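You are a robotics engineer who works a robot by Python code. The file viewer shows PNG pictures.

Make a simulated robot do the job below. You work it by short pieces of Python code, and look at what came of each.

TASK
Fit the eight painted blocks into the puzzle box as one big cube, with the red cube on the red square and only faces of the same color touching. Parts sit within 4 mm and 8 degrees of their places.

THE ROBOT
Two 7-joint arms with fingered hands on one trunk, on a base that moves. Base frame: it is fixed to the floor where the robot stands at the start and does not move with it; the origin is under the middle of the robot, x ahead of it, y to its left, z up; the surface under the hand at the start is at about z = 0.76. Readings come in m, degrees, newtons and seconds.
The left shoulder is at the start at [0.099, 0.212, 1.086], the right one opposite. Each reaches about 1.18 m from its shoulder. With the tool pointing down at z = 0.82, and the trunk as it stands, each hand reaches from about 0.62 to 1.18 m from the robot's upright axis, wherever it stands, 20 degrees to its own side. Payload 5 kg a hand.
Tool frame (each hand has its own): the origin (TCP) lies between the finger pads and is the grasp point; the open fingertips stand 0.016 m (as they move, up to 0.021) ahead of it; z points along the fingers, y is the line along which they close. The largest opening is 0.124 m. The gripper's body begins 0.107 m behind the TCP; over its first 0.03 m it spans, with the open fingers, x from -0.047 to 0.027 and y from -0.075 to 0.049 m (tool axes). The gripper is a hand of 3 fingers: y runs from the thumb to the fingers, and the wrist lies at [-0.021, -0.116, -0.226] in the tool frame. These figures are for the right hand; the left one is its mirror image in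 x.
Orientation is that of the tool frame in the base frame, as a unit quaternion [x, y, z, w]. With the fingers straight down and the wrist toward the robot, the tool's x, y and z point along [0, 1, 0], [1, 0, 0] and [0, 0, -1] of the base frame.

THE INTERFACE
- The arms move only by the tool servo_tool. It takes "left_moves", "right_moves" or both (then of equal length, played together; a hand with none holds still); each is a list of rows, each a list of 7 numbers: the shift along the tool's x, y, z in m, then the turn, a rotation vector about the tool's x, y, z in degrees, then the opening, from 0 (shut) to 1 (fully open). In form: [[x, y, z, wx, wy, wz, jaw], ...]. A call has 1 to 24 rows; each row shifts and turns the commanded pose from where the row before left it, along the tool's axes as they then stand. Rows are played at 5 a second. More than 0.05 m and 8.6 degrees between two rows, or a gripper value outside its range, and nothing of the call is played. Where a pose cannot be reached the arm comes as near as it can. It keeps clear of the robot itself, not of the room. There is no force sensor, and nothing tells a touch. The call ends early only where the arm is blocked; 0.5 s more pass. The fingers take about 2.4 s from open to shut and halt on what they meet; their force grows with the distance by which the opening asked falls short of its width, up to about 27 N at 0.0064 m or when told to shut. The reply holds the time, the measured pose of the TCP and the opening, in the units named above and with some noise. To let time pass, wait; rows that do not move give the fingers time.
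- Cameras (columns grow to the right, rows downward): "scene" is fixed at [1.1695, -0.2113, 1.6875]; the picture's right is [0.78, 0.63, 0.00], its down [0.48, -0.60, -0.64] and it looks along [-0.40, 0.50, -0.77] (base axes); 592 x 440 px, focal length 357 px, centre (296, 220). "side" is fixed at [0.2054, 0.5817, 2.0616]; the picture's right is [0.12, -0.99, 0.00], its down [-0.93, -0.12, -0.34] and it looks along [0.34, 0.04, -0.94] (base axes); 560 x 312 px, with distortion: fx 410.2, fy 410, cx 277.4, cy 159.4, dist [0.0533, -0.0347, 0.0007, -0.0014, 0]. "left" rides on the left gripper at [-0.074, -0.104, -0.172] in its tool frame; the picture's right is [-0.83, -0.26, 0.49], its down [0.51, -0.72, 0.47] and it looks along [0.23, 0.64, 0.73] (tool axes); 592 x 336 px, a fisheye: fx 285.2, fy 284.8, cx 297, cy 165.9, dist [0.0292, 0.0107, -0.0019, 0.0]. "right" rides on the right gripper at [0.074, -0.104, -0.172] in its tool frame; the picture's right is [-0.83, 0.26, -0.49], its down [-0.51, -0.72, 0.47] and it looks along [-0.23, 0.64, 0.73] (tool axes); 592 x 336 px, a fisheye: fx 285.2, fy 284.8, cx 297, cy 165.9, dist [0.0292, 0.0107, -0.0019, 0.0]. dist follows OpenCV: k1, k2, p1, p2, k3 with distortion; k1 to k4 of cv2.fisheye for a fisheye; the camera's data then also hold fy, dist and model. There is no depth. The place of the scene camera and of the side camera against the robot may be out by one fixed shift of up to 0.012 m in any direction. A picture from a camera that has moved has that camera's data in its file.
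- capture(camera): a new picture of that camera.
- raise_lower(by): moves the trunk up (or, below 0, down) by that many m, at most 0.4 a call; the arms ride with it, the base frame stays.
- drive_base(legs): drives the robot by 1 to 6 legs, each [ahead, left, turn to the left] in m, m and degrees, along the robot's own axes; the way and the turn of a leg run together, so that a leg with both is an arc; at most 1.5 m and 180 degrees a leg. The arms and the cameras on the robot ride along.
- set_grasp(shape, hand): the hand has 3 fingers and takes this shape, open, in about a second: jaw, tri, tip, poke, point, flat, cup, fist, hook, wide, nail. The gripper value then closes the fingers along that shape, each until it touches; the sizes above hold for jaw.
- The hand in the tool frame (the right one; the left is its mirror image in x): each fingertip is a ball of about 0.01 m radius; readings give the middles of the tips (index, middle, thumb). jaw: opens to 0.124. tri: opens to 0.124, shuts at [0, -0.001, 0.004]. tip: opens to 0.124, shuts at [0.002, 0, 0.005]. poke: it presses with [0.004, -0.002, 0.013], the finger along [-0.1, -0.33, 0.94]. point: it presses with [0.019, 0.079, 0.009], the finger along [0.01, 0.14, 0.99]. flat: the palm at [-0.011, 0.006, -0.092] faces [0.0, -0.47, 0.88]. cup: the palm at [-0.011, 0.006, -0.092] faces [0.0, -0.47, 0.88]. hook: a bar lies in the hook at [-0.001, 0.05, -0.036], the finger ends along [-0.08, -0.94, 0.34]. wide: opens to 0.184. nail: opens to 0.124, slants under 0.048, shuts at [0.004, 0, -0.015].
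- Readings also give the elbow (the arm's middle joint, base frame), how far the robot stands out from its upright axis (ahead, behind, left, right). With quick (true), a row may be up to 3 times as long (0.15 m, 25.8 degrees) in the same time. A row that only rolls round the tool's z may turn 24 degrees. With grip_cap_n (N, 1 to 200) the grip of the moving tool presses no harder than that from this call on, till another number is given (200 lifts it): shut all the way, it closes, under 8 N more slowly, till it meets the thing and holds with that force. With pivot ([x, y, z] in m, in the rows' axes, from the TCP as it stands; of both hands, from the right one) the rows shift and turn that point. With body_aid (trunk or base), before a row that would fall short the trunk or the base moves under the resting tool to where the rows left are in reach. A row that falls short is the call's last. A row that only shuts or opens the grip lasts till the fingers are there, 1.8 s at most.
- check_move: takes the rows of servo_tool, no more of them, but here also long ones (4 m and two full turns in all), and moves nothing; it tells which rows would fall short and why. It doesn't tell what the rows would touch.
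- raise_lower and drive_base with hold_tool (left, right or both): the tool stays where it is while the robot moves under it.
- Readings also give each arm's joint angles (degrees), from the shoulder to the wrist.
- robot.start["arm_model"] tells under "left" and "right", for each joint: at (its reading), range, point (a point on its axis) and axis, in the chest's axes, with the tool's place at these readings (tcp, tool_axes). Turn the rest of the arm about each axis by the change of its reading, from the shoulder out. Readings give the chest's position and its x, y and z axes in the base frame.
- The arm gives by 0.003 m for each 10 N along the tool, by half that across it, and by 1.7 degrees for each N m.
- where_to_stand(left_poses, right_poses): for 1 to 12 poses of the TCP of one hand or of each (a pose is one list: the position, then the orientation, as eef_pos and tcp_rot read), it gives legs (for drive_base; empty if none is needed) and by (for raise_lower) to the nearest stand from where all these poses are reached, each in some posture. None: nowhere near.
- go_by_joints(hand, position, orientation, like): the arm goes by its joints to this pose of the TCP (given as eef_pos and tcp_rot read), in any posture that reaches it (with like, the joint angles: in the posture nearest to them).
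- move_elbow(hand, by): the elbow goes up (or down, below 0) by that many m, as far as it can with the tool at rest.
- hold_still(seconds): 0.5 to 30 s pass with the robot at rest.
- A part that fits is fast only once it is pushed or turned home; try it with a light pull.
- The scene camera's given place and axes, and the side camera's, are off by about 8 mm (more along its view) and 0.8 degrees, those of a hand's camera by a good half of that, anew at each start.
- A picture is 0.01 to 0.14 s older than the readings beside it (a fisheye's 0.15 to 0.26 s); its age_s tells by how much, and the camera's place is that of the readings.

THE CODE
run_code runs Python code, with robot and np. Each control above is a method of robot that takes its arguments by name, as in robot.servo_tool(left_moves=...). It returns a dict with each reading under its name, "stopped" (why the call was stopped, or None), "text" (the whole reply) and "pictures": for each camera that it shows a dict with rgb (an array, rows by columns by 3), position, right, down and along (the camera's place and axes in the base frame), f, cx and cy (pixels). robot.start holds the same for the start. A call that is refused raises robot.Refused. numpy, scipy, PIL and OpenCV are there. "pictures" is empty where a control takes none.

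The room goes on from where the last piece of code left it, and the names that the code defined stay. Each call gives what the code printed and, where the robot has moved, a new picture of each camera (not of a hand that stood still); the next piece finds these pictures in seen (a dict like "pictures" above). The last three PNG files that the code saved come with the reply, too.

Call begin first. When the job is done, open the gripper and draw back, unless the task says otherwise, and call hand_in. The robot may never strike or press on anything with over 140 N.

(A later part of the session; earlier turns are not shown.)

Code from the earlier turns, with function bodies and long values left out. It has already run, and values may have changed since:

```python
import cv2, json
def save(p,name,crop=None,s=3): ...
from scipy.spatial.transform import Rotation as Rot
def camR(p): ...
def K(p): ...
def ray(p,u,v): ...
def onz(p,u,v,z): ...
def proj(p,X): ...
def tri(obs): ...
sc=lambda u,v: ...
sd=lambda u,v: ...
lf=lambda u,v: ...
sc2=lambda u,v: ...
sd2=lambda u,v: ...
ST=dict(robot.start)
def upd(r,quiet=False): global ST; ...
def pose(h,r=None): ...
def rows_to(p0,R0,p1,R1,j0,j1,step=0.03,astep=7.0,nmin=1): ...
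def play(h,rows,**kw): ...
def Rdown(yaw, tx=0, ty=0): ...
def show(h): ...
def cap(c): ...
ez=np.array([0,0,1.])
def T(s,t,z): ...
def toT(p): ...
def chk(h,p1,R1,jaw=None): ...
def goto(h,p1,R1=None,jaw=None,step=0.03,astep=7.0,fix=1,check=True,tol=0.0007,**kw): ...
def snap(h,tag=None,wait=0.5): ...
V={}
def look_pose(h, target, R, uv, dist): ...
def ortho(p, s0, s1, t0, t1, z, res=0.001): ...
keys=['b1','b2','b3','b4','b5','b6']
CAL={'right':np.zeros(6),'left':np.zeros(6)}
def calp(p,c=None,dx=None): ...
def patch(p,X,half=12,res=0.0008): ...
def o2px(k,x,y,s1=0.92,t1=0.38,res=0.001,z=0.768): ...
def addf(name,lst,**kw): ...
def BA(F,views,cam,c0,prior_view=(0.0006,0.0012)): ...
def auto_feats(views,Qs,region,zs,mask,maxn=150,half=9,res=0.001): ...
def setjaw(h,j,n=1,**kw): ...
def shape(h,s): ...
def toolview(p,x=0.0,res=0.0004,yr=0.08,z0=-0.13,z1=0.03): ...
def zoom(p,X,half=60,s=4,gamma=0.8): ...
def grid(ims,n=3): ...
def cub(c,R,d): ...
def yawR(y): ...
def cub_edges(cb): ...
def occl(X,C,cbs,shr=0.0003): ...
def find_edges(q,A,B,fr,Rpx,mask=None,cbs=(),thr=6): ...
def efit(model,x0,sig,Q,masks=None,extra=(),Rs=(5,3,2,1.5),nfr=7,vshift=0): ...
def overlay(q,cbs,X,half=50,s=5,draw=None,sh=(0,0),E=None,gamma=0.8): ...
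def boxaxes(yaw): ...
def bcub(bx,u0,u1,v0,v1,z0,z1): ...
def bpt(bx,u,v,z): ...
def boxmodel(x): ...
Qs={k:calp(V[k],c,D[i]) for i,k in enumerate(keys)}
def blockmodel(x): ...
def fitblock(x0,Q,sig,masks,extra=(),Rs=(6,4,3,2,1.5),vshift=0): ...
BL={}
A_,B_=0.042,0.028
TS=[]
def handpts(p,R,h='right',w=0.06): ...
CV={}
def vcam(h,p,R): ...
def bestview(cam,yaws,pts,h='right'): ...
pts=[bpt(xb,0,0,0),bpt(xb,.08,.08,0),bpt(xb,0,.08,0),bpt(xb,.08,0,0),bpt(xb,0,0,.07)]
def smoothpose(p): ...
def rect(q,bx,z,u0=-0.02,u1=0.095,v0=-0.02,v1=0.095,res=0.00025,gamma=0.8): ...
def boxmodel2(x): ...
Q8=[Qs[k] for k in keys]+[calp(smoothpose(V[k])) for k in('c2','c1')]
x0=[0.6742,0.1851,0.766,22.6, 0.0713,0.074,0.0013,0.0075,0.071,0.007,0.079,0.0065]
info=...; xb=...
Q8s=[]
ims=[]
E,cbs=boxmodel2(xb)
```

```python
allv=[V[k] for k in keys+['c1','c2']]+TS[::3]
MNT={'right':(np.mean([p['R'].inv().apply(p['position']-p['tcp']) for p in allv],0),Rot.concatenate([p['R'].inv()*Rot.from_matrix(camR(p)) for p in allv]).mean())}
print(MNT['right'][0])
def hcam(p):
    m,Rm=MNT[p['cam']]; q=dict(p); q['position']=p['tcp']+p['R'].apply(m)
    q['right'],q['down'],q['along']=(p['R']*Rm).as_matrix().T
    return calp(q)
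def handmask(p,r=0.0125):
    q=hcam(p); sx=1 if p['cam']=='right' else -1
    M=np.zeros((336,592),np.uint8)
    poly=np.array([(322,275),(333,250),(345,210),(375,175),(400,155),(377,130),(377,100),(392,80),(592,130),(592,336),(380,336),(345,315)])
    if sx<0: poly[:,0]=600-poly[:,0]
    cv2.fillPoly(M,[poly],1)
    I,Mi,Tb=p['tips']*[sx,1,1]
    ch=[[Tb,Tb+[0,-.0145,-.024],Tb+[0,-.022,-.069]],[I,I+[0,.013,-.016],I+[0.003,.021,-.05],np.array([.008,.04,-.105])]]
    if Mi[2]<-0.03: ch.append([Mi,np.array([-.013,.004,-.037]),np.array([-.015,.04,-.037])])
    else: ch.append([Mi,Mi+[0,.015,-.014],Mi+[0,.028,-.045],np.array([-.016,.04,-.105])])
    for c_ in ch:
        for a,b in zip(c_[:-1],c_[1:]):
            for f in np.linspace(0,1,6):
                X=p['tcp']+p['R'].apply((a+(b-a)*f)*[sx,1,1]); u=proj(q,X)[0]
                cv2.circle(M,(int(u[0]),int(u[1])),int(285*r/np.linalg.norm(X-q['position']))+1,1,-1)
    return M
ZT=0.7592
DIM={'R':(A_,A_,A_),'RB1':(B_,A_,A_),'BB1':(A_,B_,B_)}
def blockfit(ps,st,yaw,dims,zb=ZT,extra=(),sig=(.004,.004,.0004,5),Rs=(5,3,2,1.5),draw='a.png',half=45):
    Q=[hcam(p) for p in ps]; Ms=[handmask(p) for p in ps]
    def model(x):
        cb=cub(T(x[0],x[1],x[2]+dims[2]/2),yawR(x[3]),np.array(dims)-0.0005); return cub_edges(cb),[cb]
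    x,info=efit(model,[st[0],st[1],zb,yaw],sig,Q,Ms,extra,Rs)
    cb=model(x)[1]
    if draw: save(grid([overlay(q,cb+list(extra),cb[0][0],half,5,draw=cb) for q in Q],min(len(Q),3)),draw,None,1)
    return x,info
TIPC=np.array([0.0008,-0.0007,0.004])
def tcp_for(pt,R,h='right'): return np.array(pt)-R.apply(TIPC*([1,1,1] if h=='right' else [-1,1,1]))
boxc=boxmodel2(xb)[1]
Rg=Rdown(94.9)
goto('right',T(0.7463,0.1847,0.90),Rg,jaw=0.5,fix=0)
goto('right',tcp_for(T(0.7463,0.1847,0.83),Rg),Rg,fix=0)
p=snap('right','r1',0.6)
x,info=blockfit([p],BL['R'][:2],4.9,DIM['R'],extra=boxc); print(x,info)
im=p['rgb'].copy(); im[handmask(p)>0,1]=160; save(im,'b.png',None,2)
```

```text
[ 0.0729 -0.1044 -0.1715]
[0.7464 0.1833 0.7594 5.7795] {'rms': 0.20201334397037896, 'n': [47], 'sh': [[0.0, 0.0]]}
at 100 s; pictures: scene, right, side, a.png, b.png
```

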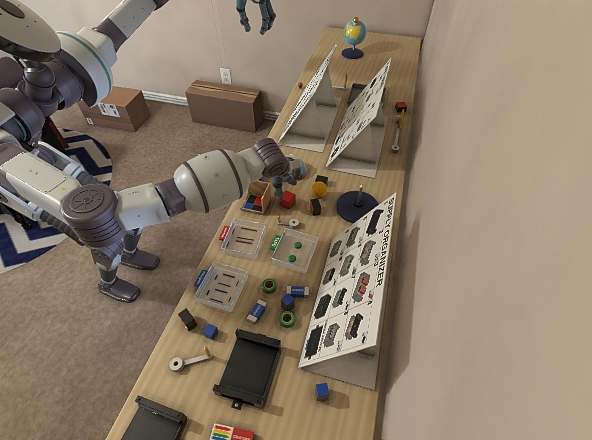

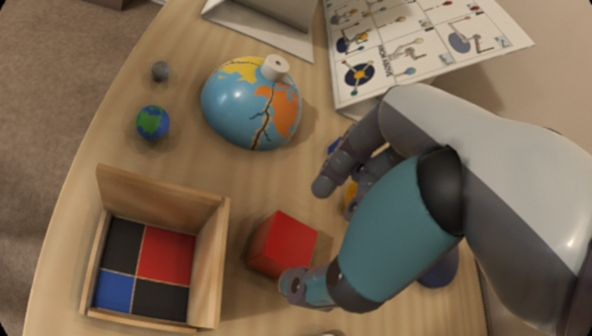

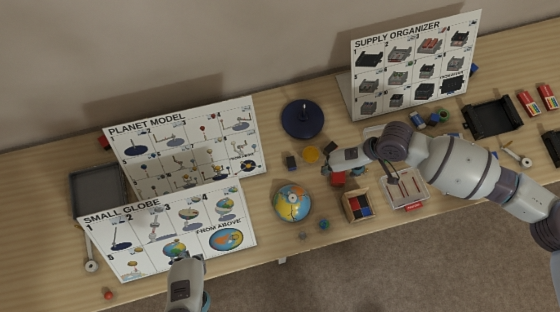

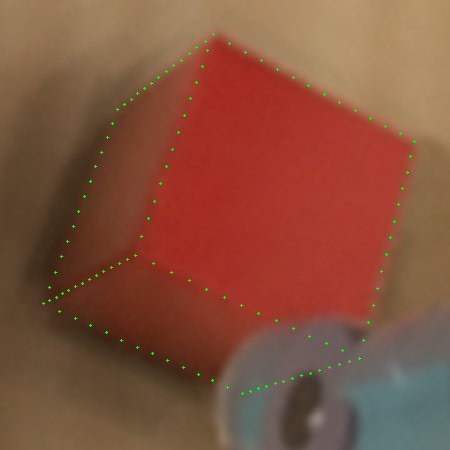

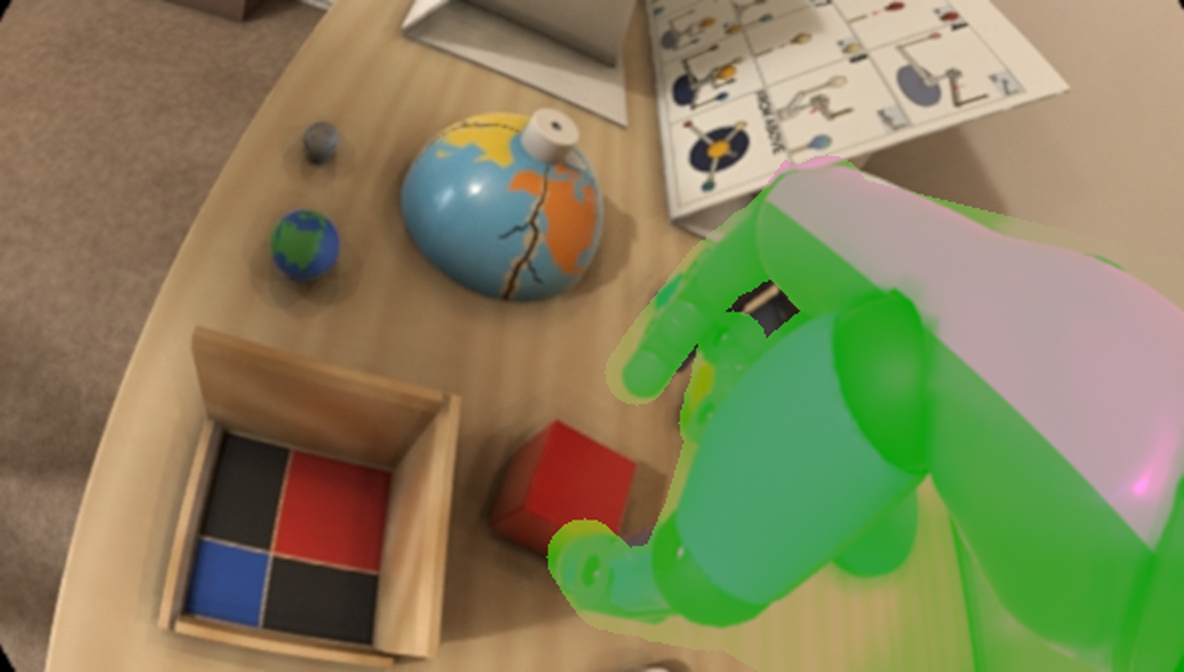

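```python
def inhand(p,c0,R0,dims,extra=(),sig=(.003,.0012,.003,4,6,4),draw='a.png',Rs=(5,3,2,1.5)):
    # c0,R0: block pose in tool frame
    q=hcam(p)
    def model(x):
        cb=cub(p['tcp']+p['R'].apply(x[:3]),p['R']*Rot.from_rotvec(np.radians(x[3:]))*R0,np.array(dims)-0.0005); return cub_edges(cb),[cb]
    x,info=efit(model,[*c0,0,0,0],sig,[q],[handmask(p)],extra,Rs,nfr=10)
    cb=model(x)[1]
    if draw: save(overlay(q,cb,cb[0][0],60,5),draw,None,1)
    return x[:3],Rot.from_rotvec(np.radians(x[3:]))*R0,x[3:],info
Rg=Rdown(95.5)
print(goto('right',tcp_for(T(0.7464,0.1838,0.7922),Rg),Rg,step=0.012,fix=0))
setjaw('right',0.0,1,grip_cap_n=10); setjaw('right',0.0,2)
print(ST['right_width'],ST['right_fingertips'])
p0,R0=pose('right'); HC=R0.inv().apply(T(0.7464,0.1838,ZT+A_/2)-p0); HR=R0.inv()*yawR(5.5); print(HC)
goto('right',p0+[0,0,0.03],step=0.01,fix=0)
p=snap('right','r2',0.6); print(ST['right_width'],ST['right_fingertips'])
HC,HR,dr,info=inhand(p,HC,HR,DIM['R']); print(HC,dr,info)
```

```text
[ 0.0006 -0.0005 -0.0008]
0.0001 [[0.0034, 0.0059, 0.0054], [-0.0127, -0.0052, -0.07], [0.0, -0.0094, 0.0023]]
[0.0017 0.0003 0.0164]
0.0001 [[0.0034, 0.0059, 0.0054], [-0.013, -0.0027, -0.0707], [0.0, -0.0094, 0.0023]]
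[0.0006 0.0001 0.0163] [ 0.7265 -1.868  -0.0659] {'rms': 0.19817170422174715, 'n': [2], 'sh': [[0.0, 0.0]]}
at 107 s; pictures: scene, right, side, a.png
```

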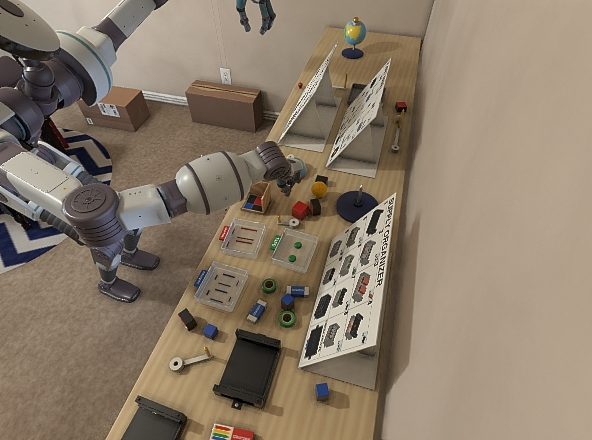

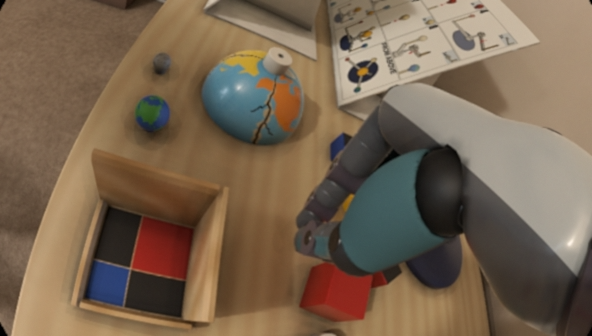

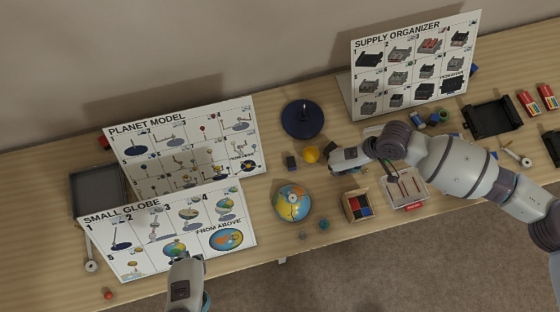

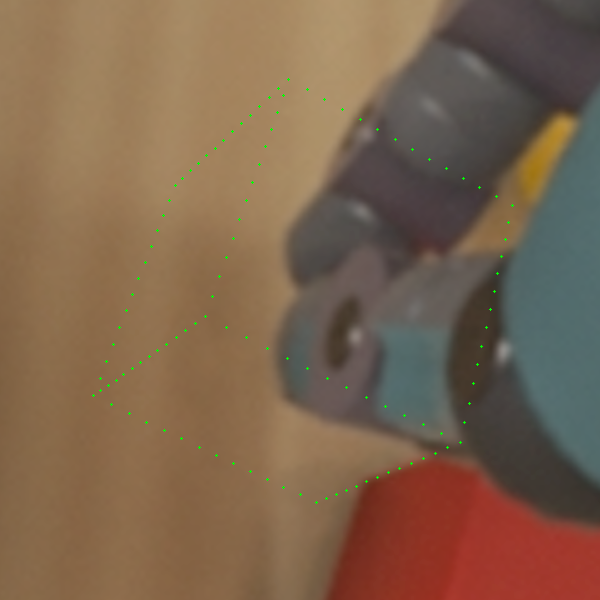

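```python
p0,R0=pose('right'); goto('right',p0+[0,0,0.06],fix=0)
goto('right',T(0.80,0.07,0.90),Rdown(70),jaw=0.3,fix=0); p1=snap('right','m1',0.6)
goto('right',T(0.76,0.08,0.90),Rdown(22),fix=0); p2=snap('right','m2',0.6)
a=ortho(hcam(p1),0.56,0.96,0.0,0.40,0.78,0.0008)[0]; b=ortho(hcam(p2),0.56,0.96,0.0,0.40,0.78,0.0008)[0]; c_=ortho(Qs['b1'],0.56,0.96,0.0,0.40,0.78,0.0008)[0]
save(np.hstack([a,b,c_]),'a.png',None,1)
```

```text
at 113 s; pictures: scene, right, side, a.png
```

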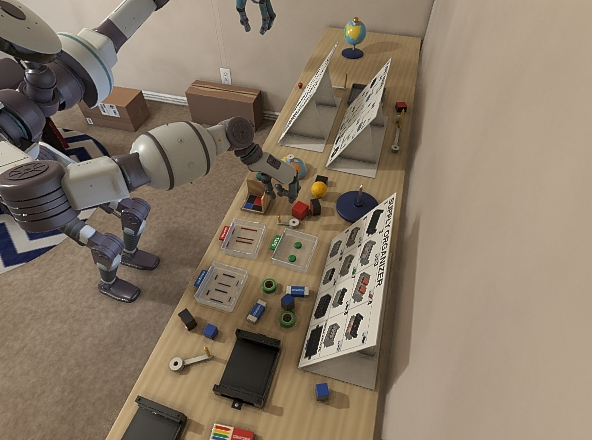

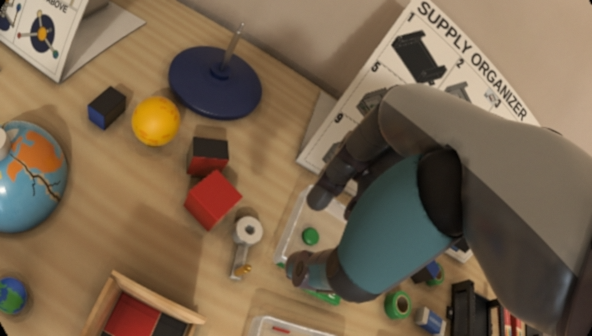

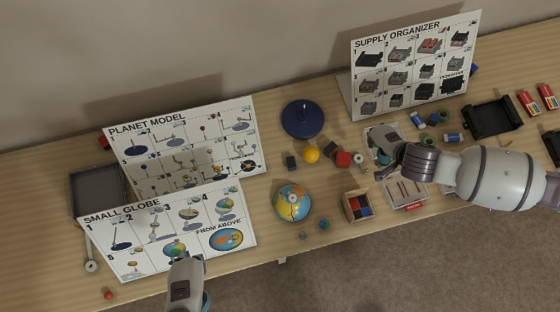

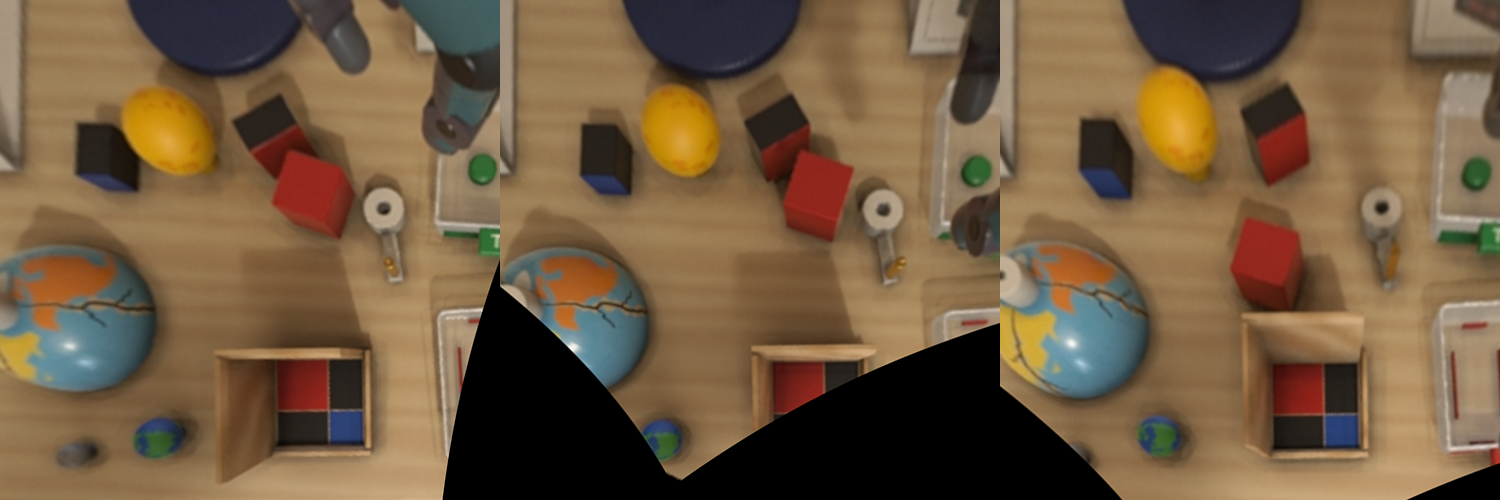

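```python
rb1=blockmodel(np.r_[BL['RB1'][:2],ZT,51.5,B_,A_,A_])[1]
xr,info=blockfit([p1,p2],(0.803,0.147),5,DIM['R'],draw='a.png',Rs=(7,5,3,2,1.5),sig=(.006,.006,.0004,8)); print(xr,info)
rc=[cub(T(xr[0],xr[1],ZT+A_/2),yawR(xr[3]),DIM['R'])]
x1,info=blockfit([p1,p2],BL['RB1'][:2],51.5,DIM['RB1'],extra=rc,draw='b.png'); print(x1,info)
rb1=[cub(T(x1[0],x1[1],ZT+A_/2),yawR(x1[3]),DIM['RB1'])]
def ballc(k,rgbtest,X0,rad):
    pass
def blobtri(test,X0,ks,half=30):
    obs=[];rr=[]
    for q in ks:
        u,v=proj(q,X0)[0]; m=test(q['rgb'].astype(int)).astype(np.uint8); n,lab,stt,cen=cv2.connectedComponentsWithStats(m)
        d=[np.hypot(*(cen[i]-[u,v])) if stt[i,4]>60 else 1e9 for i in range(1,n)]; i=int(np.argmin(d))+1
        obs.append((q,*cen[i])); rr.append(np.sqrt(stt[i,4]/np.pi))
    X,e=tri(obs); return X,[r_*np.linalg.norm(X-o[0]['position'])/285 for r_,o in zip(rr,obs)]
X,rr=blobtri(lambda im:(im[...,0]>150)&(im[...,2]<50)&(im[...,1]>90),T(0.85,0.245,0.79),[Qs['b1'],Qs['b5'],Qs['b6'],hcam(p1),hcam(p2)]); print('sun',toT(X),rr); SUN=X
print('pin top',toT(tri([(hcam(p1),*proj(hcam(p1),T(0.96-264*.0008,0.40-391*.0008,0.78))[0]),(hcam(p2),*proj(hcam(p2),T(0.96-262*.0008,0.40-400*.0008,0.78))[0]),(Qs['b1'],*proj(Qs['b1'],T(0.96-246*.0008,0.40-395*.0008,0.78))[0])])[0]))
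def hand_spheres(w,shape='jaw',h='right'):
    sx=1 if h=='right' else -1; y=w/2+0.0092
    Tb=np.array([0,-y-0.002,0.0033]); k=np.clip((0.124-w)/0.08,0,1.3)
    ch={'thumb':[(Tb,.0105),(Tb+[0,-.0145*k,-.0245],.0125),(Tb+[0,-.022*k,-.069],.015),(np.array([0,-.05,-.12]),.024)]}
    if shape=='jaw':
        I=np.array([.0083,y,.005]); M=np.array([-.016,y,.0048])
        ch['index']=[(I,.01),(I+[0,.015*k,-.017],.0115),(I+[0,.023*k,-.051],.0125),(np.array([.008,.04,-.10]),.014)]
        ch['middle']=[(M,.01),(M+[0,.018*k,-.013],.0115),(M+[0,.031*k,-.045],.0125),(np.array([-.018,.04,-.10]),.014)]
    else:
        I=np.array([.0012,y,.005])
        ch['index']=[(I,.01),(I+[0,.013*k,-.016],.0115),(I+[0.003,.021*k,-.05],.0125),(np.array([.008,.04,-.10]),.014)]
        ch['middle']=[(np.array([-.013,-.004,-.057]),.01),(np.array([-.013,.004,-.037]),.0115),(np.array([-.015,.04,-.037]),.0125),(np.array([-.018,.04,-.10]),.014)]
    ch['palm']=[(np.array([-.008,.02,-.125]),.033),(np.array([-.01,-.04,-.14]),.037),(np.array([-.021,-.116,-.226]),.06)]
    ch['cam']=[(np.array([.0,-.09,-.19]),.02),(np.array([.078,-.108,-.18]),.025)]
    C=[];Rr=[];N=[]
    for n,c_ in ch.items():
        for (a,ra),(b,rb) in zip(c_[:-1],c_[1:]):
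            for f in np.linspace(0,1,7): C.append((a+(b-a)*f)*[sx,1,1]); Rr.append(ra+(rb-ra)*f); N.append(n)
    return np.array(C),np.array(Rr),N
def sdf(o,X):
    if isinstance(o[0],str):
        _,a,b,r=o; ab=b-a; t=np.clip((X-a)@ab/max(ab@ab,1e-12),0,1); return np.linalg.norm(X-a-t[:,None]*ab,axis=1)-r
    c_,R,d=o; q=np.abs(R.inv().apply(X-c_))-d/2; return np.linalg.norm(np.maximum(q,0),axis=1)+np.minimum(q.max(1),0)
def clear(p,R,w,obs,shape='jaw',h='right',lim=0.015):
    C,Rr,N=hand_spheres(w,shape,h); X=p+R.apply(C); out={}
    for n,o in obs.items():
        d=sdf(o,X)-Rr; i=d.argmin()
        if d[i]<lim: out[n]=(round(float(d[i])*1000,1),N[i])
    return out
capsule=lambda a,b,r:('c',np.array(a),np.array(b),r)
OB={'table':cub(T(0.85,0.3,ZT-0.02),yawR(22),[0.6,3,0.04]),'sun':capsule(SUN,SUN,0.026),'earth':capsule(T(.612,.273,.778),T(.612,.273,.778),.017),
 'globe':capsule(T(.70,.345,.762),T(.70,.345,.762),.062),'globehub':capsule(T(.70,.345,.80),T(.70,.345,.83),.014),'hub':cub(T(.797,.095,.767),yawR(22),[.028,.028,.017]),
 'pin':capsule(T(.745,.087,.76),T(.745,.087,.80),.004),'crayontray':cub(T(.662,-.018,.775),yawR(23),[.125,.125,.032]),'tapetray':cub(T(.835,-.015,.775),yawR(21),[.11,.125,.032]),
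 'rod':capsule(T(.975,.228,.76),T(.975,.228,.88),.005),'disc':cub(T(.975,.228,.765),yawR(22),[.13,.13,.012])}
def boxobs():
    return dict(zip(['Lwall','Fwall','Rlip','Nlip','floor'],[bcub(xb,-.0075,-.0015,-.0075,.0725,-.007,.071),bcub(xb,-.0075,.0725,-.0075,-.0015,-.007,.071),bcub(xb,.0725,.0785,-.0075,.0785,-.007,.007),bcub(xb,-.0075,.0785,.0725,.0785,-.007,.007),bcub(xb,-.0075,.0785,-.0075,.0785,-.007,0)]))
JAWC=np.array([-0.003,-0.0008,0.004])
for yaw in (0,90,180):
    R=Rdown(xr[3]+yaw); p=T(xr[0],xr[1],ZT+A_-0.011)-R.apply(JAWC)
    print(yaw,clear(p,R,0.054,{**OB,**boxobs(),'RB1':rb1[0]}))
```

```text
[0.8006 0.1466 0.7603 4.3718] {'rms': 0.3995249751491942, 'n': [60, 63], 'sh': [[0.0, 0.0], [0.0, 0.0]]}
[ 0.8476  0.1778  0.7592 52.499 ] {'rms': 0.35262576452086214, 'n': [56, 56], 'sh': [[0.0, 0.0], [0.0, 0.0]]}
sun [0.8392 0.2496 0.804 ] [np.float64(0.02717597903452654), np.float64(0.02472096999863797), np.float64(0.02464443087122361), np.float64(0.025463099117933118), np.float64(0.027243733946731952)]
pin top [0.7433 0.0861 0.8056]
0 {'RB1': (-2.3, 'index')}
90 {'hub': (5.2, 'thumb'), 'RB1': (-12.7, 'middle')}
180 {'RB1': (11.2, 'thumb')}
at 113 s; pictures: a.png, b.png
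```

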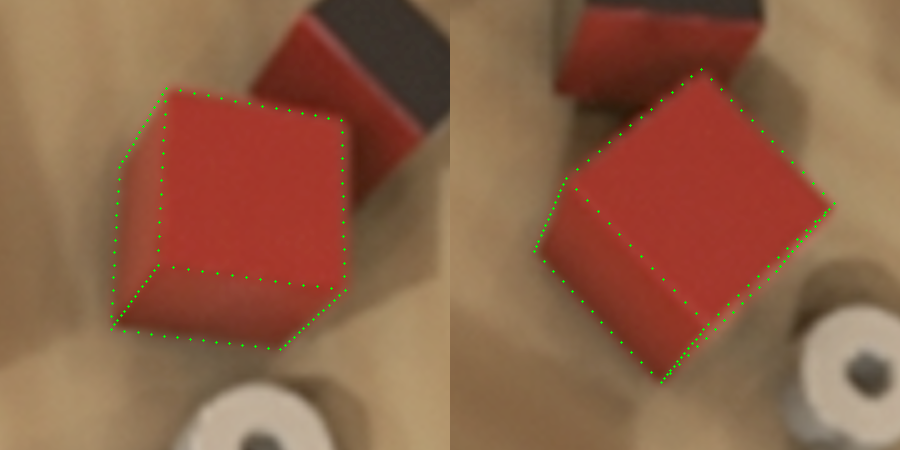

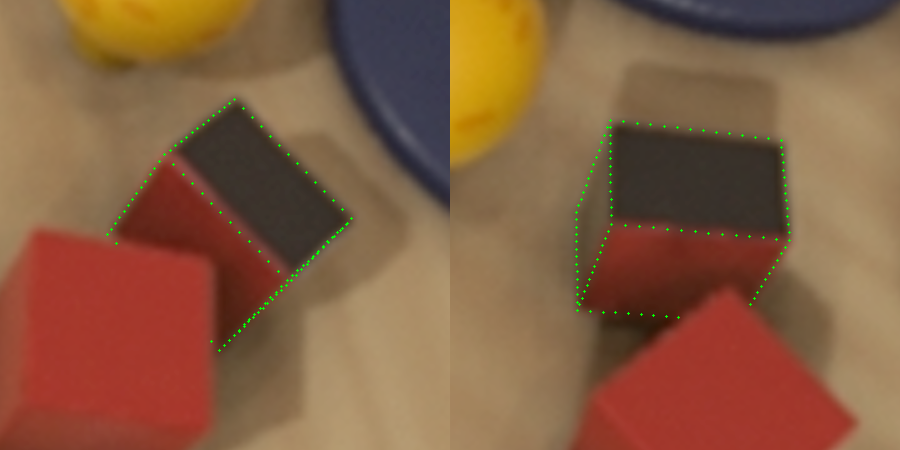

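```python
OB['sunstem']=capsule(SUN,SUN-[0,0,0.04],0.009)
Rg=Rdown(4.4); 
print(clear(tcp_for(T(xr[0],xr[1],ZT+A_-0.012),Rg),Rg,0.054,{**OB,**boxobs(),'RB1':rb1[0]},'tip'))
goto('right',T(xr[0],xr[1],0.89),Rg,jaw=0.45,fix=0)
goto('right',tcp_for(T(xr[0],xr[1],0.828),Rg),Rg,fix=0)
p=snap('right','r3',0.6)
xr,info=blockfit([p],xr[:2],4.4,DIM['R'],extra=boxc); print(xr,info)
Rg=Rdown(xr[3])
print(goto('right',tcp_for(T(xr[0],xr[1],ZT+A_-0.012),Rg),Rg,step=0.012,fix=0))
pa=snap('right','r4',0.5); print(ST['right_width'],ST['right_fingertips'])
setjaw('right',0.31,1,grip_cap_n=3)
pb=snap('right','r5',0.8); print(ST['right_width'],ST['right_fingertips'])
save(np.hstack([zoom(q,q['tcp'],70,5)[0] for q in(pa,pb)]),'b.png',None,1)
```

```text
{'RB1': (8.3, 'index')}
[0.7996 0.145  0.7605 4.8595] {'rms': 0.3631890712173454, 'n': [48], 'sh': [[0.0, 0.0]]}
[ 0.0004 -0.0004 -0.0021]
0.0514 [[-0.0007, 0.0362, 0.0051], [-0.0116, -0.0044, -0.0565], [0.0, -0.039, 0.004]]
0.0405 [[0.0011, 0.0292, 0.0052], [-0.0133, -0.0036, -0.0639], [-0.0008, -0.0296, 0.0042]]
at 119 s; pictures: scene, right, side, a.png, b.png
```

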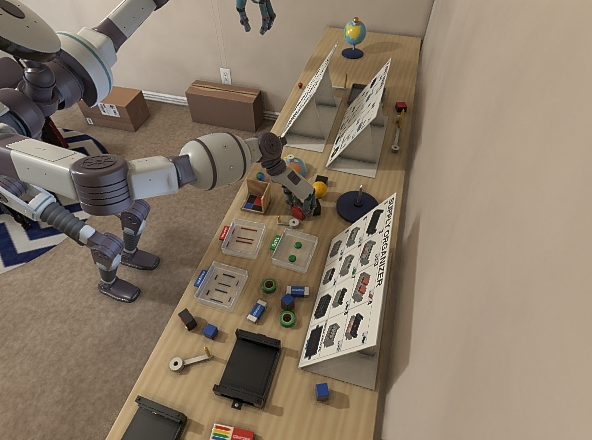

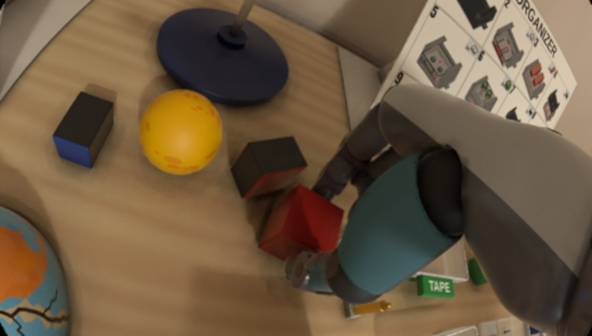

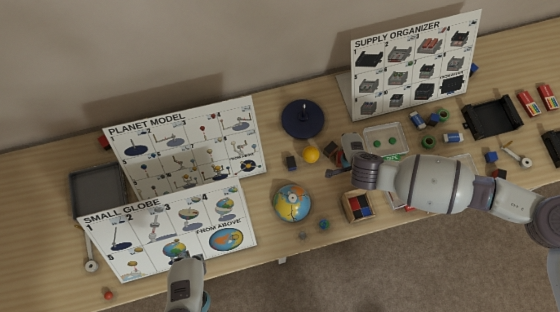

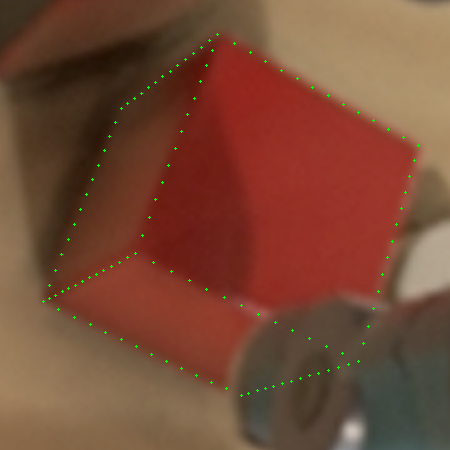

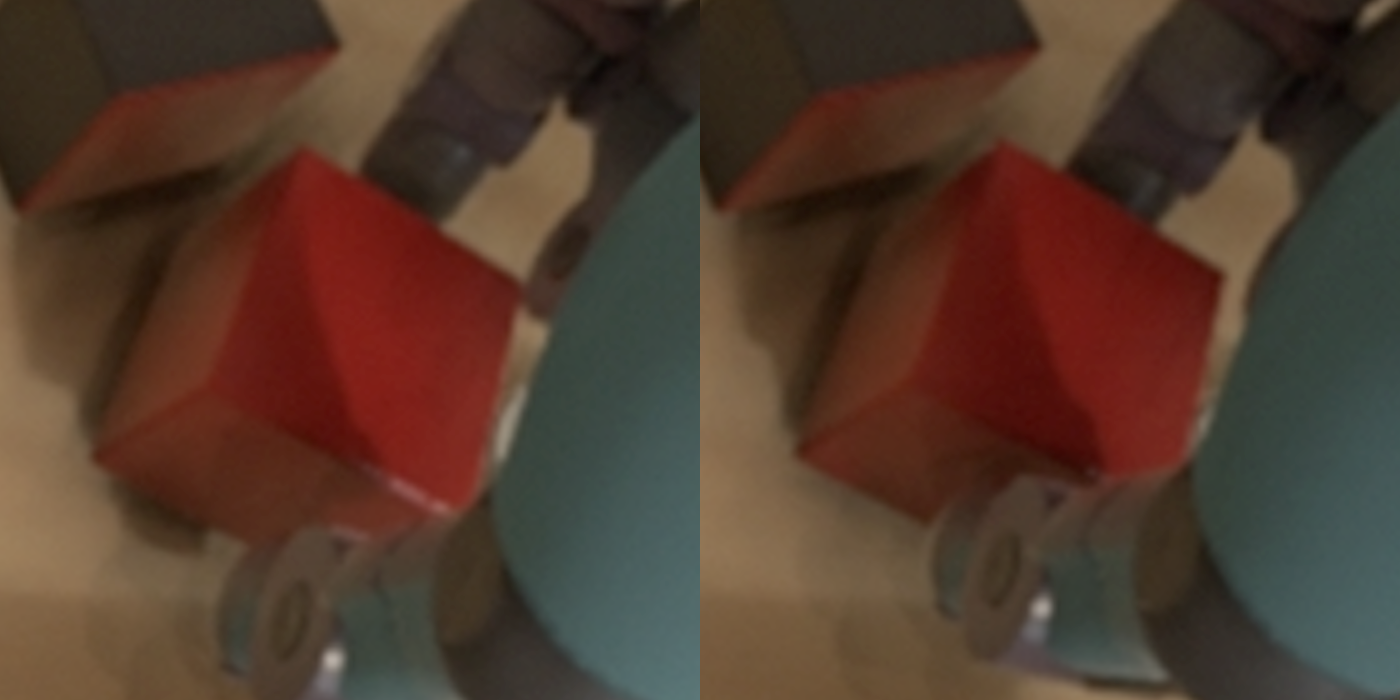

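```python
p0,R0=pose('right'); HC0=R0.inv().apply(T(xr[0],xr[1],ZT+A_/2)-p0); HR0=R0.inv()*yawR(xr[3]); print(HC0)
HC,HR,dr,info=inhand(pb,HC0,HR0,DIM['R'],draw='a.png'); print(HC,dr,info)
goto('right',p0+[0,0,0.02],step=0.007,fix=0)
p=snap('right','r6',0.6); print(ST['right_width'],ST['right_fingertips'])
HC,HR,dr,info=inhand(p,HC0,HR0,DIM['R'],draw='b.png'); print(HC,dr,info)
p=snap('right','r7',3); print(ST['right_width'],ST['right_fingertips'])
HC,HR,dr,info=inhand(p,HC0,HR0,DIM['R'],draw='c.png'); print(HC,dr,info)
```

```text
[ 0.0013 -0.001   0.0112]
[ 0.0028 -0.0016  0.01  ] [-3.0262 -0.5572 -1.0403] {'rms': 0.21976953806494615, 'n': [38], 'sh': [[0.0, 0.0]]}
0.0402 [[0.0011, 0.0292, 0.0052], [-0.0133, -0.0036, -0.0639], [-0.0008, -0.0296, 0.0042]]
[ 0.0026 -0.001   0.0104] [-0.3456 -1.6043  1.4412] {'rms': 0.14816438492909256, 'n': [51], 'sh': [[0.0, 0.0]]}
0.0402 [[0.0011, 0.0292, 0.0052], [-0.0133, -0.0036, -0.0639], [-0.0008, -0.0296, 0.0042]]
[ 0.0026 -0.001   0.0103] [ 0.028  -1.6281  1.3983] {'rms': 0.14854668063063764, 'n': [53], 'sh': [[0.0, 0.0]]}
at 123 s; pictures: scene, right, side, a.png, b.png, c.png
```

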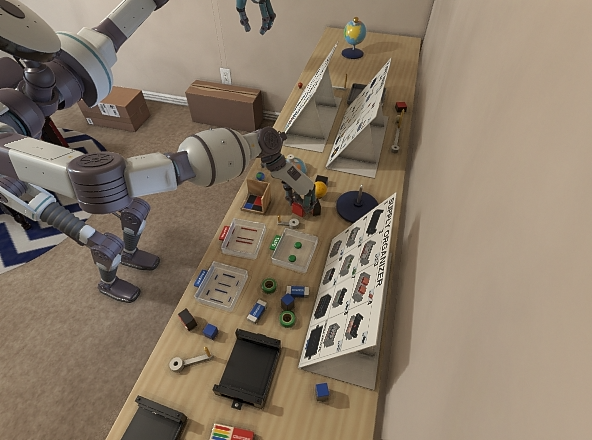

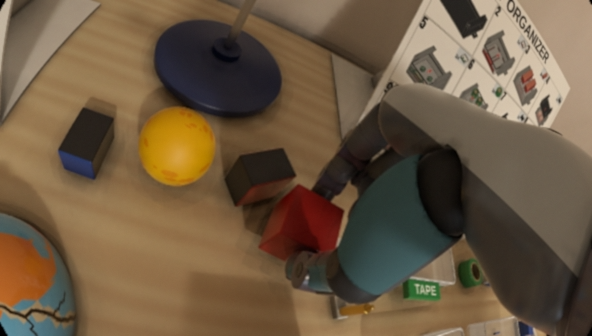

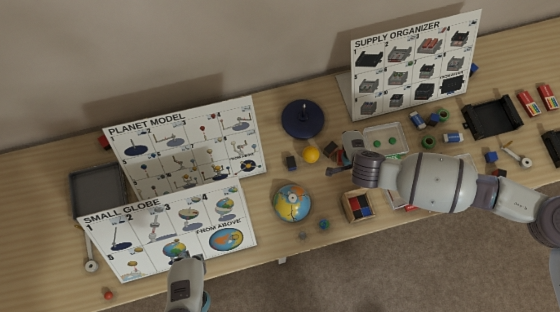

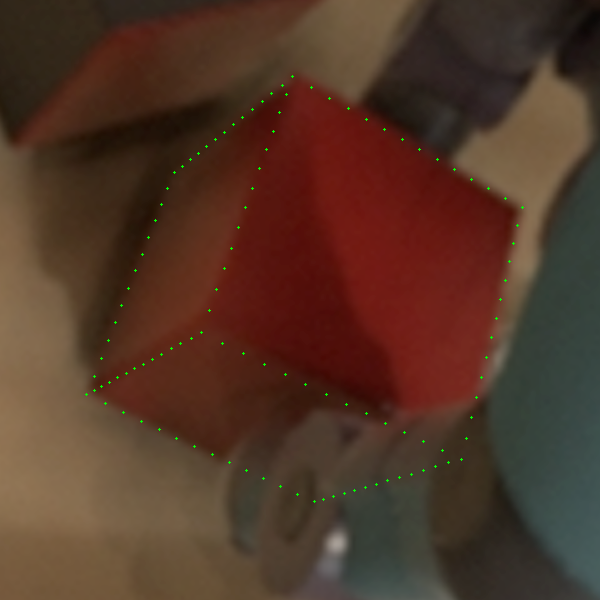

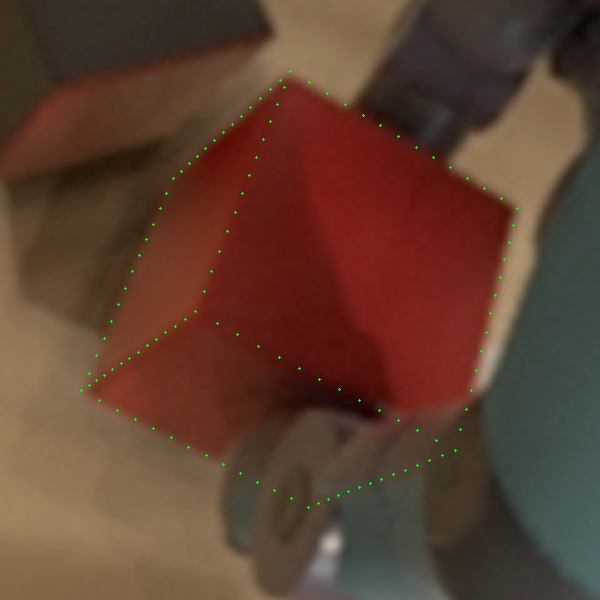

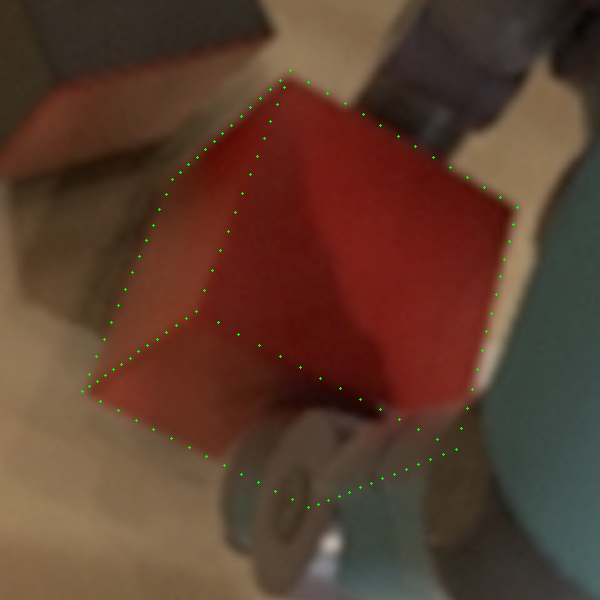

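```python
HC=np.array([0.0024,-0.0008,0.0104]); HR=Rot.from_rotvec(np.radians([0,-1,0.8]))*HR0
xb[2]=0.767
def block_target(u,v,z,dims,along,tilt=0,bx=None):
    # block x axis points at the wall: along='u' -> toward left wall, 'v' -> far wall. (u,v,z): middle of outer bottom edge
    bx=xb if bx is None else bx
    Rb=yawR(bx[3]+(90 if along=='u' else 0))*Rot.from_euler('y',-tilt,degrees=True)
    return bpt(bx,u,v,z)+Rb.apply([dims[0]/2,0,dims[2]/2]),Rb
def tool_for(cb,Rb,HC,HR):
    R=Rb*HR.inv(); return cb-R.apply(HC),R
for th in (18,22,26):
  for v in (0.025,0.028):
    cb,Rb=block_target(0.066,v,0.001,DIM['R'],'u',th); p,R=tool_for(cb,Rb,HC,HR)
    print(th,v,toT(R.apply([0,0,1])).round(2),clear(p,R,0.041,{**OB,**boxobs()},'tip'),clear(p,R,0.053,{**OB,**boxobs()},'tip'))
```

```text
18 0.025 [-0.03  0.31 -0.95] {'Lwall': (7.3, 'index'), 'Fwall': (-1.0, 'middle'), 'Rlip': (7.9, 'thumb'), 'floor': (14.7, 'thumb')} {'Lwall': (3.5, 'index'), 'Fwall': (-1.0, 'middle'), 'Rlip': (8.8, 'thumb'), 'floor': (14.8, 'thumb')}
18 0.028 [-0.03  0.31 -0.95] {'Lwall': (7.3, 'index'), 'Fwall': (1.9, 'middle'), 'Rlip': (7.9, 'thumb'), 'floor': (14.7, 'thumb')} {'Lwall': (3.5, 'index'), 'Fwall': (1.9, 'middle'), 'Rlip': (8.8, 'thumb'), 'floor': (14.8, 'thumb')}
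22 0.025 [-0.03  0.38 -0.93] {'Lwall': (11.7, 'index'), 'Fwall': (-1.0, 'middle'), 'Rlip': (7.3, 'thumb'), 'floor': (13.8, 'thumb')} {'Lwall': (7.9, 'index'), 'Fwall': (-1.0, 'middle'), 'Rlip': (8.4, 'thumb'), 'floor': (14.0, 'thumb')}
22 0.028 [-0.03  0.38 -0.93] {'Lwall': (11.7, 'index'), 'Fwall': (2.0, 'middle'), 'Rlip': (7.3, 'thumb'), 'floor': (13.8, 'thumb')} {'Lwall': (7.9, 'index'), 'Fwall': (2.0, 'middle'), 'Rlip': (8.4, 'thumb'), 'floor': (14.0, 'thumb')}
26 0.025 [-0.03  0.44 -0.9 ] {'Fwall': (-1.0, 'middle'), 'Rlip': (6.7, 'thumb'), 'floor': (13.0, 'thumb')} {'crayontray': (14.1, 'thumb'), 'Lwall': (12.6, 'index'), 'Fwall': (-1.0, 'middle'), 'Rlip': (8.1, 'thumb'), 'floor': (13.3, 'thumb')}
26 0.028 [-0.03  0.44 -0.9 ] {'Fwall': (1.9, 'middle'), 'Rlip': (6.7, 'thumb'), 'floor': (13.0, 'thumb')} {'crayontray': (14.1, 'thumb'), 'Lwall': (12.6, 'index'), 'Fwall': (1.9, 'middle'), 'Rlip': (8.1, 'thumb'), 'floor': (13.3, 'thumb')}
at 123 s; pictures: none, as the robot has not moved
```

```python
def boxfit(p,extra=(),draw=None,sig=(.003,.003,.0003,0.7),Rs=(4,3,2,1.5),placed=()):
    q=hcam(p)
    def model(x):
        Pn=0.0711;H=0.0705;wo=0.0073;lo=0.0783;h=0.006
        cbs=[bcub(x,-.0075,-.0015,-.0075,.0725,-.007,.071),bcub(x,-.0075,.0725,-.0075,-.0015,-.007,.071),bcub(x,.0725,.0785,-.0075,.0785,-.007,.006),bcub(x,-.0075,.0785,.0725,.0785,-.007,.006)]
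        S=[((0,0,0),(0,Pn,0)),((0,0,0),(Pn,0,0)),((Pn,0,0),(Pn,Pn,0)),((0,Pn,0),(Pn,Pn,0)),
           ((-wo,-wo,H),(-wo,.0725,H)),((-wo,-wo,H),(.0725,-wo,H)),((lo,-wo,h),(lo,lo,h)),((-wo,lo,h),(lo,lo,h))]
        E=[np.array([[bpt(x,*a),bpt(x,*b)] for a,b in S])]
        for pl in placed:
            c_=pcub(x,pl); cbs.append(c_); E.append(cub_edges((c_[0],c_[1],c_[2]-0.0005)))
        return np.concatenate(E),cbs
    x,info=efit(model,xb[:4],sig,[q],[handmask(p)],extra,Rs,nfr=14)
    if draw:
        E,cbs=model(x)
        if len(extra): E=np.concatenate([E]+[cub_edges(c_) for c_ in extra])
        save(overlay(q,cbs+list(extra),bpt(x,.035,.035,0.04),110,4,E=E),draw,None,1)
    return x,info
def pcub(bx,pl):
    # pl: u,v,zbottom,dyaw,du,dv,dz
    return cub(bpt(bx,pl[0],pl[1],pl[2]+pl[6]/2),yawR(bx[3]+pl[3]),[pl[5],pl[4],pl[6]])
def held(p,HC,HR,dims): return cub(p['tcp']+p['R'].apply(HC),p['R']*HR,dims)
def tobox(X,bx=None):
    bx=xb if bx is None else bx
    U,Vv=boxaxes(bx[3]); d=np.array(X)-T(*bx[:3]); return np.array([d@U,d@Vv,d[2]])
p0,R0=pose('right'); goto('right',[p0[0],p0[1],0.90],step=0.02,fix=0)
cb,Rb=block_target(0.066,0.032,0.001,DIM['R'],'u',20); pt,Rt=tool_for(cb,Rb,HC,HR)
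goto('right',[pt[0],pt[1],0.90],Rt,step=0.02,astep=6,fix=0)
goto('right',pt+[0,0,0.055],Rt,step=0.015,fix=0)
p=snap('right','r8',0.7); print(ST['right_width'])
c_,R_,dr,info=inhand(p,HC,HR,DIM['R'],draw='a.png'); print(c_,dr,info)
bx,info=boxfit(p,[held(p,c_,R_,DIM['R'])],'b.png'); print(bx,xb[:4],info)
```

```text
0.0402
[ 0.0022 -0.001   0.0109] [-0.4553 -1.9272 -0.9078] {'rms': 0.28719365894619336, 'n': [57], 'sh': [[0.0, 0.0]]}
[ 0.6738  0.1846  0.7672 23.1198] [ 0.674   0.1841  0.767  22.6438] {'rms': 0.7003930893746164, 'n': [58], 'sh': [[0.0, 0.0]]}
at 131 s; pictures: scene, right, side, a.png, b.png
```

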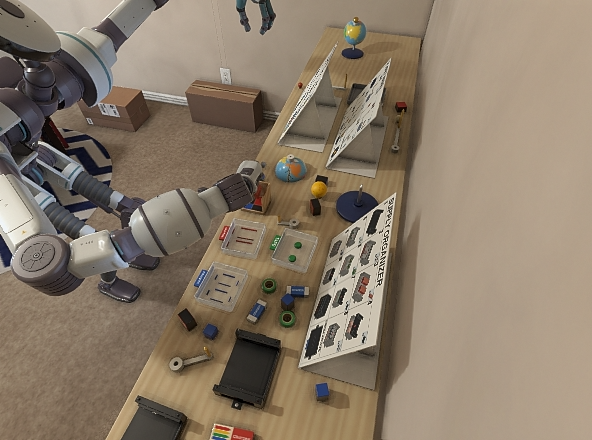

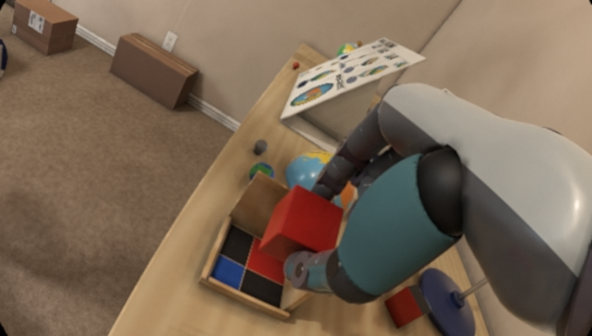

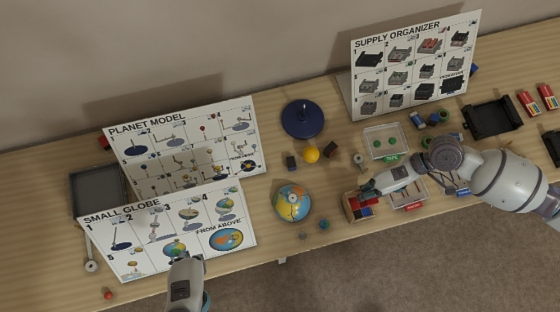

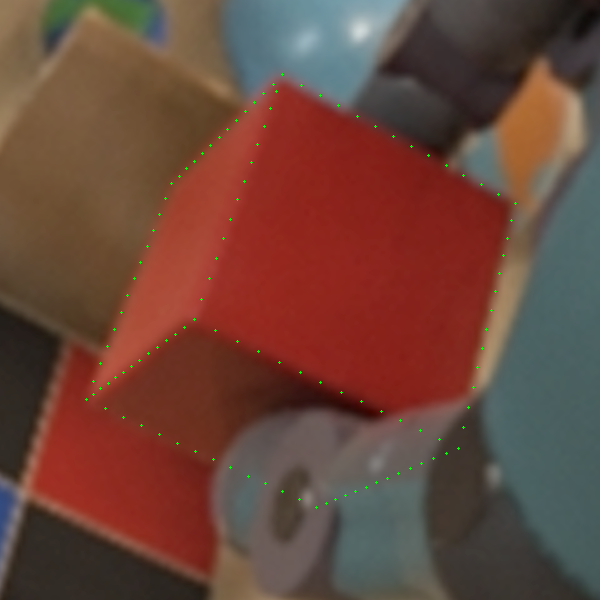

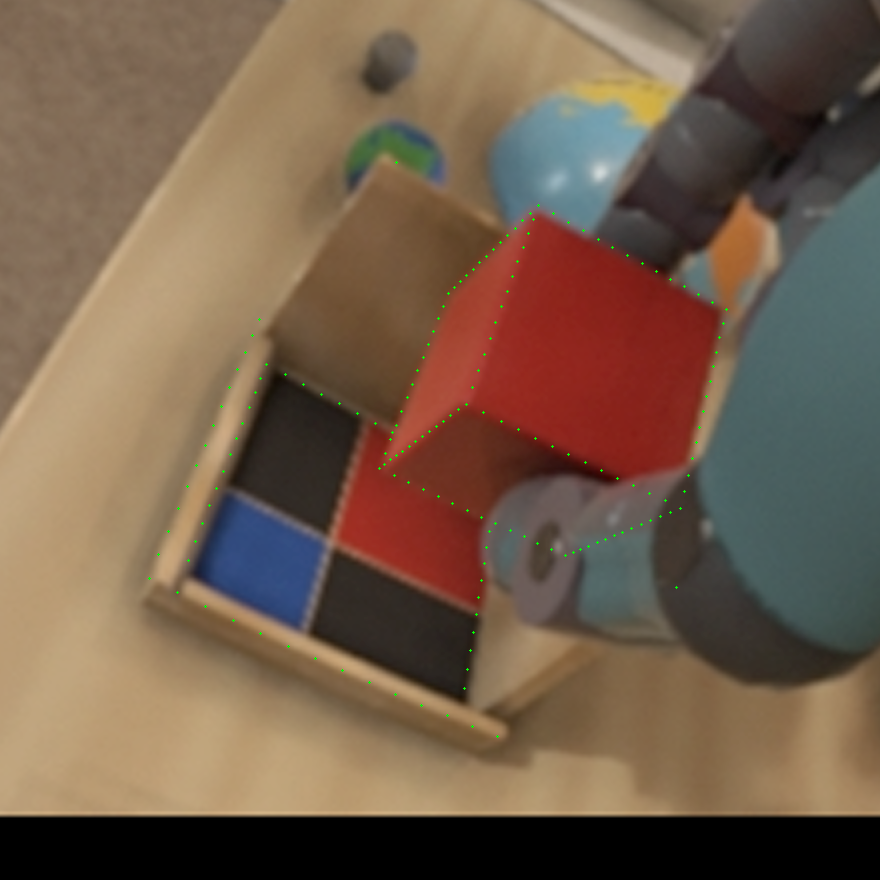

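```python
HC=0.5*(HC+c_); HR=Rot.concatenate([HR,R_]).mean()
pt,Rt=tool_for(cb,Rb,HC,HR)
print(goto('right',pt+[0,0,0.015],Rt,step=0.01,fix=0))
p=snap('right','r9',0.6)
c_,R_,dr,info=inhand(p,HC,HR,DIM['R'],draw=None); print(c_,dr,info)
bx,info=boxfit(p,[held(p,c_,R_,DIM['R'])],'a.png'); print(bx,info)
def corners(cb):
    c,R,d=cb; return c+R.apply(np.array([[i,j,k] for i in(-.5,.5) for j in(-.5,.5) for k in(-.5,.5)])*d)
print(np.array([tobox(X,bx) for X in corners(held(p,c_,R_,DIM['R']))]))
```

```text
[ 0.0013 -0.001   0.0013]
[ 0.0026 -0.0019  0.0097] [ 0.3427 -1.2124 -0.8352] {'rms': 0.265135088246076, 'n': [57], 'sh': [[0.0, 0.0]]}
[ 0.6743  0.1859  0.7669 22.6555] {'rms': 0.4008355133071527, 'n': [45], 'sh': [[0.0, 0.0]]}
[[0.0706 0.0095 0.0182]
 [0.0845 0.0106 0.0578]
 [0.0708 0.0515 0.017 ]
 [0.0847 0.0525 0.0566]
 [0.031  0.0101 0.032 ]
 [0.0448 0.0112 0.0717]
 [0.0312 0.0521 0.0308]
 [0.045  0.0532 0.0704]]
at 133 s; pictures: scene, right, side, a.png
```

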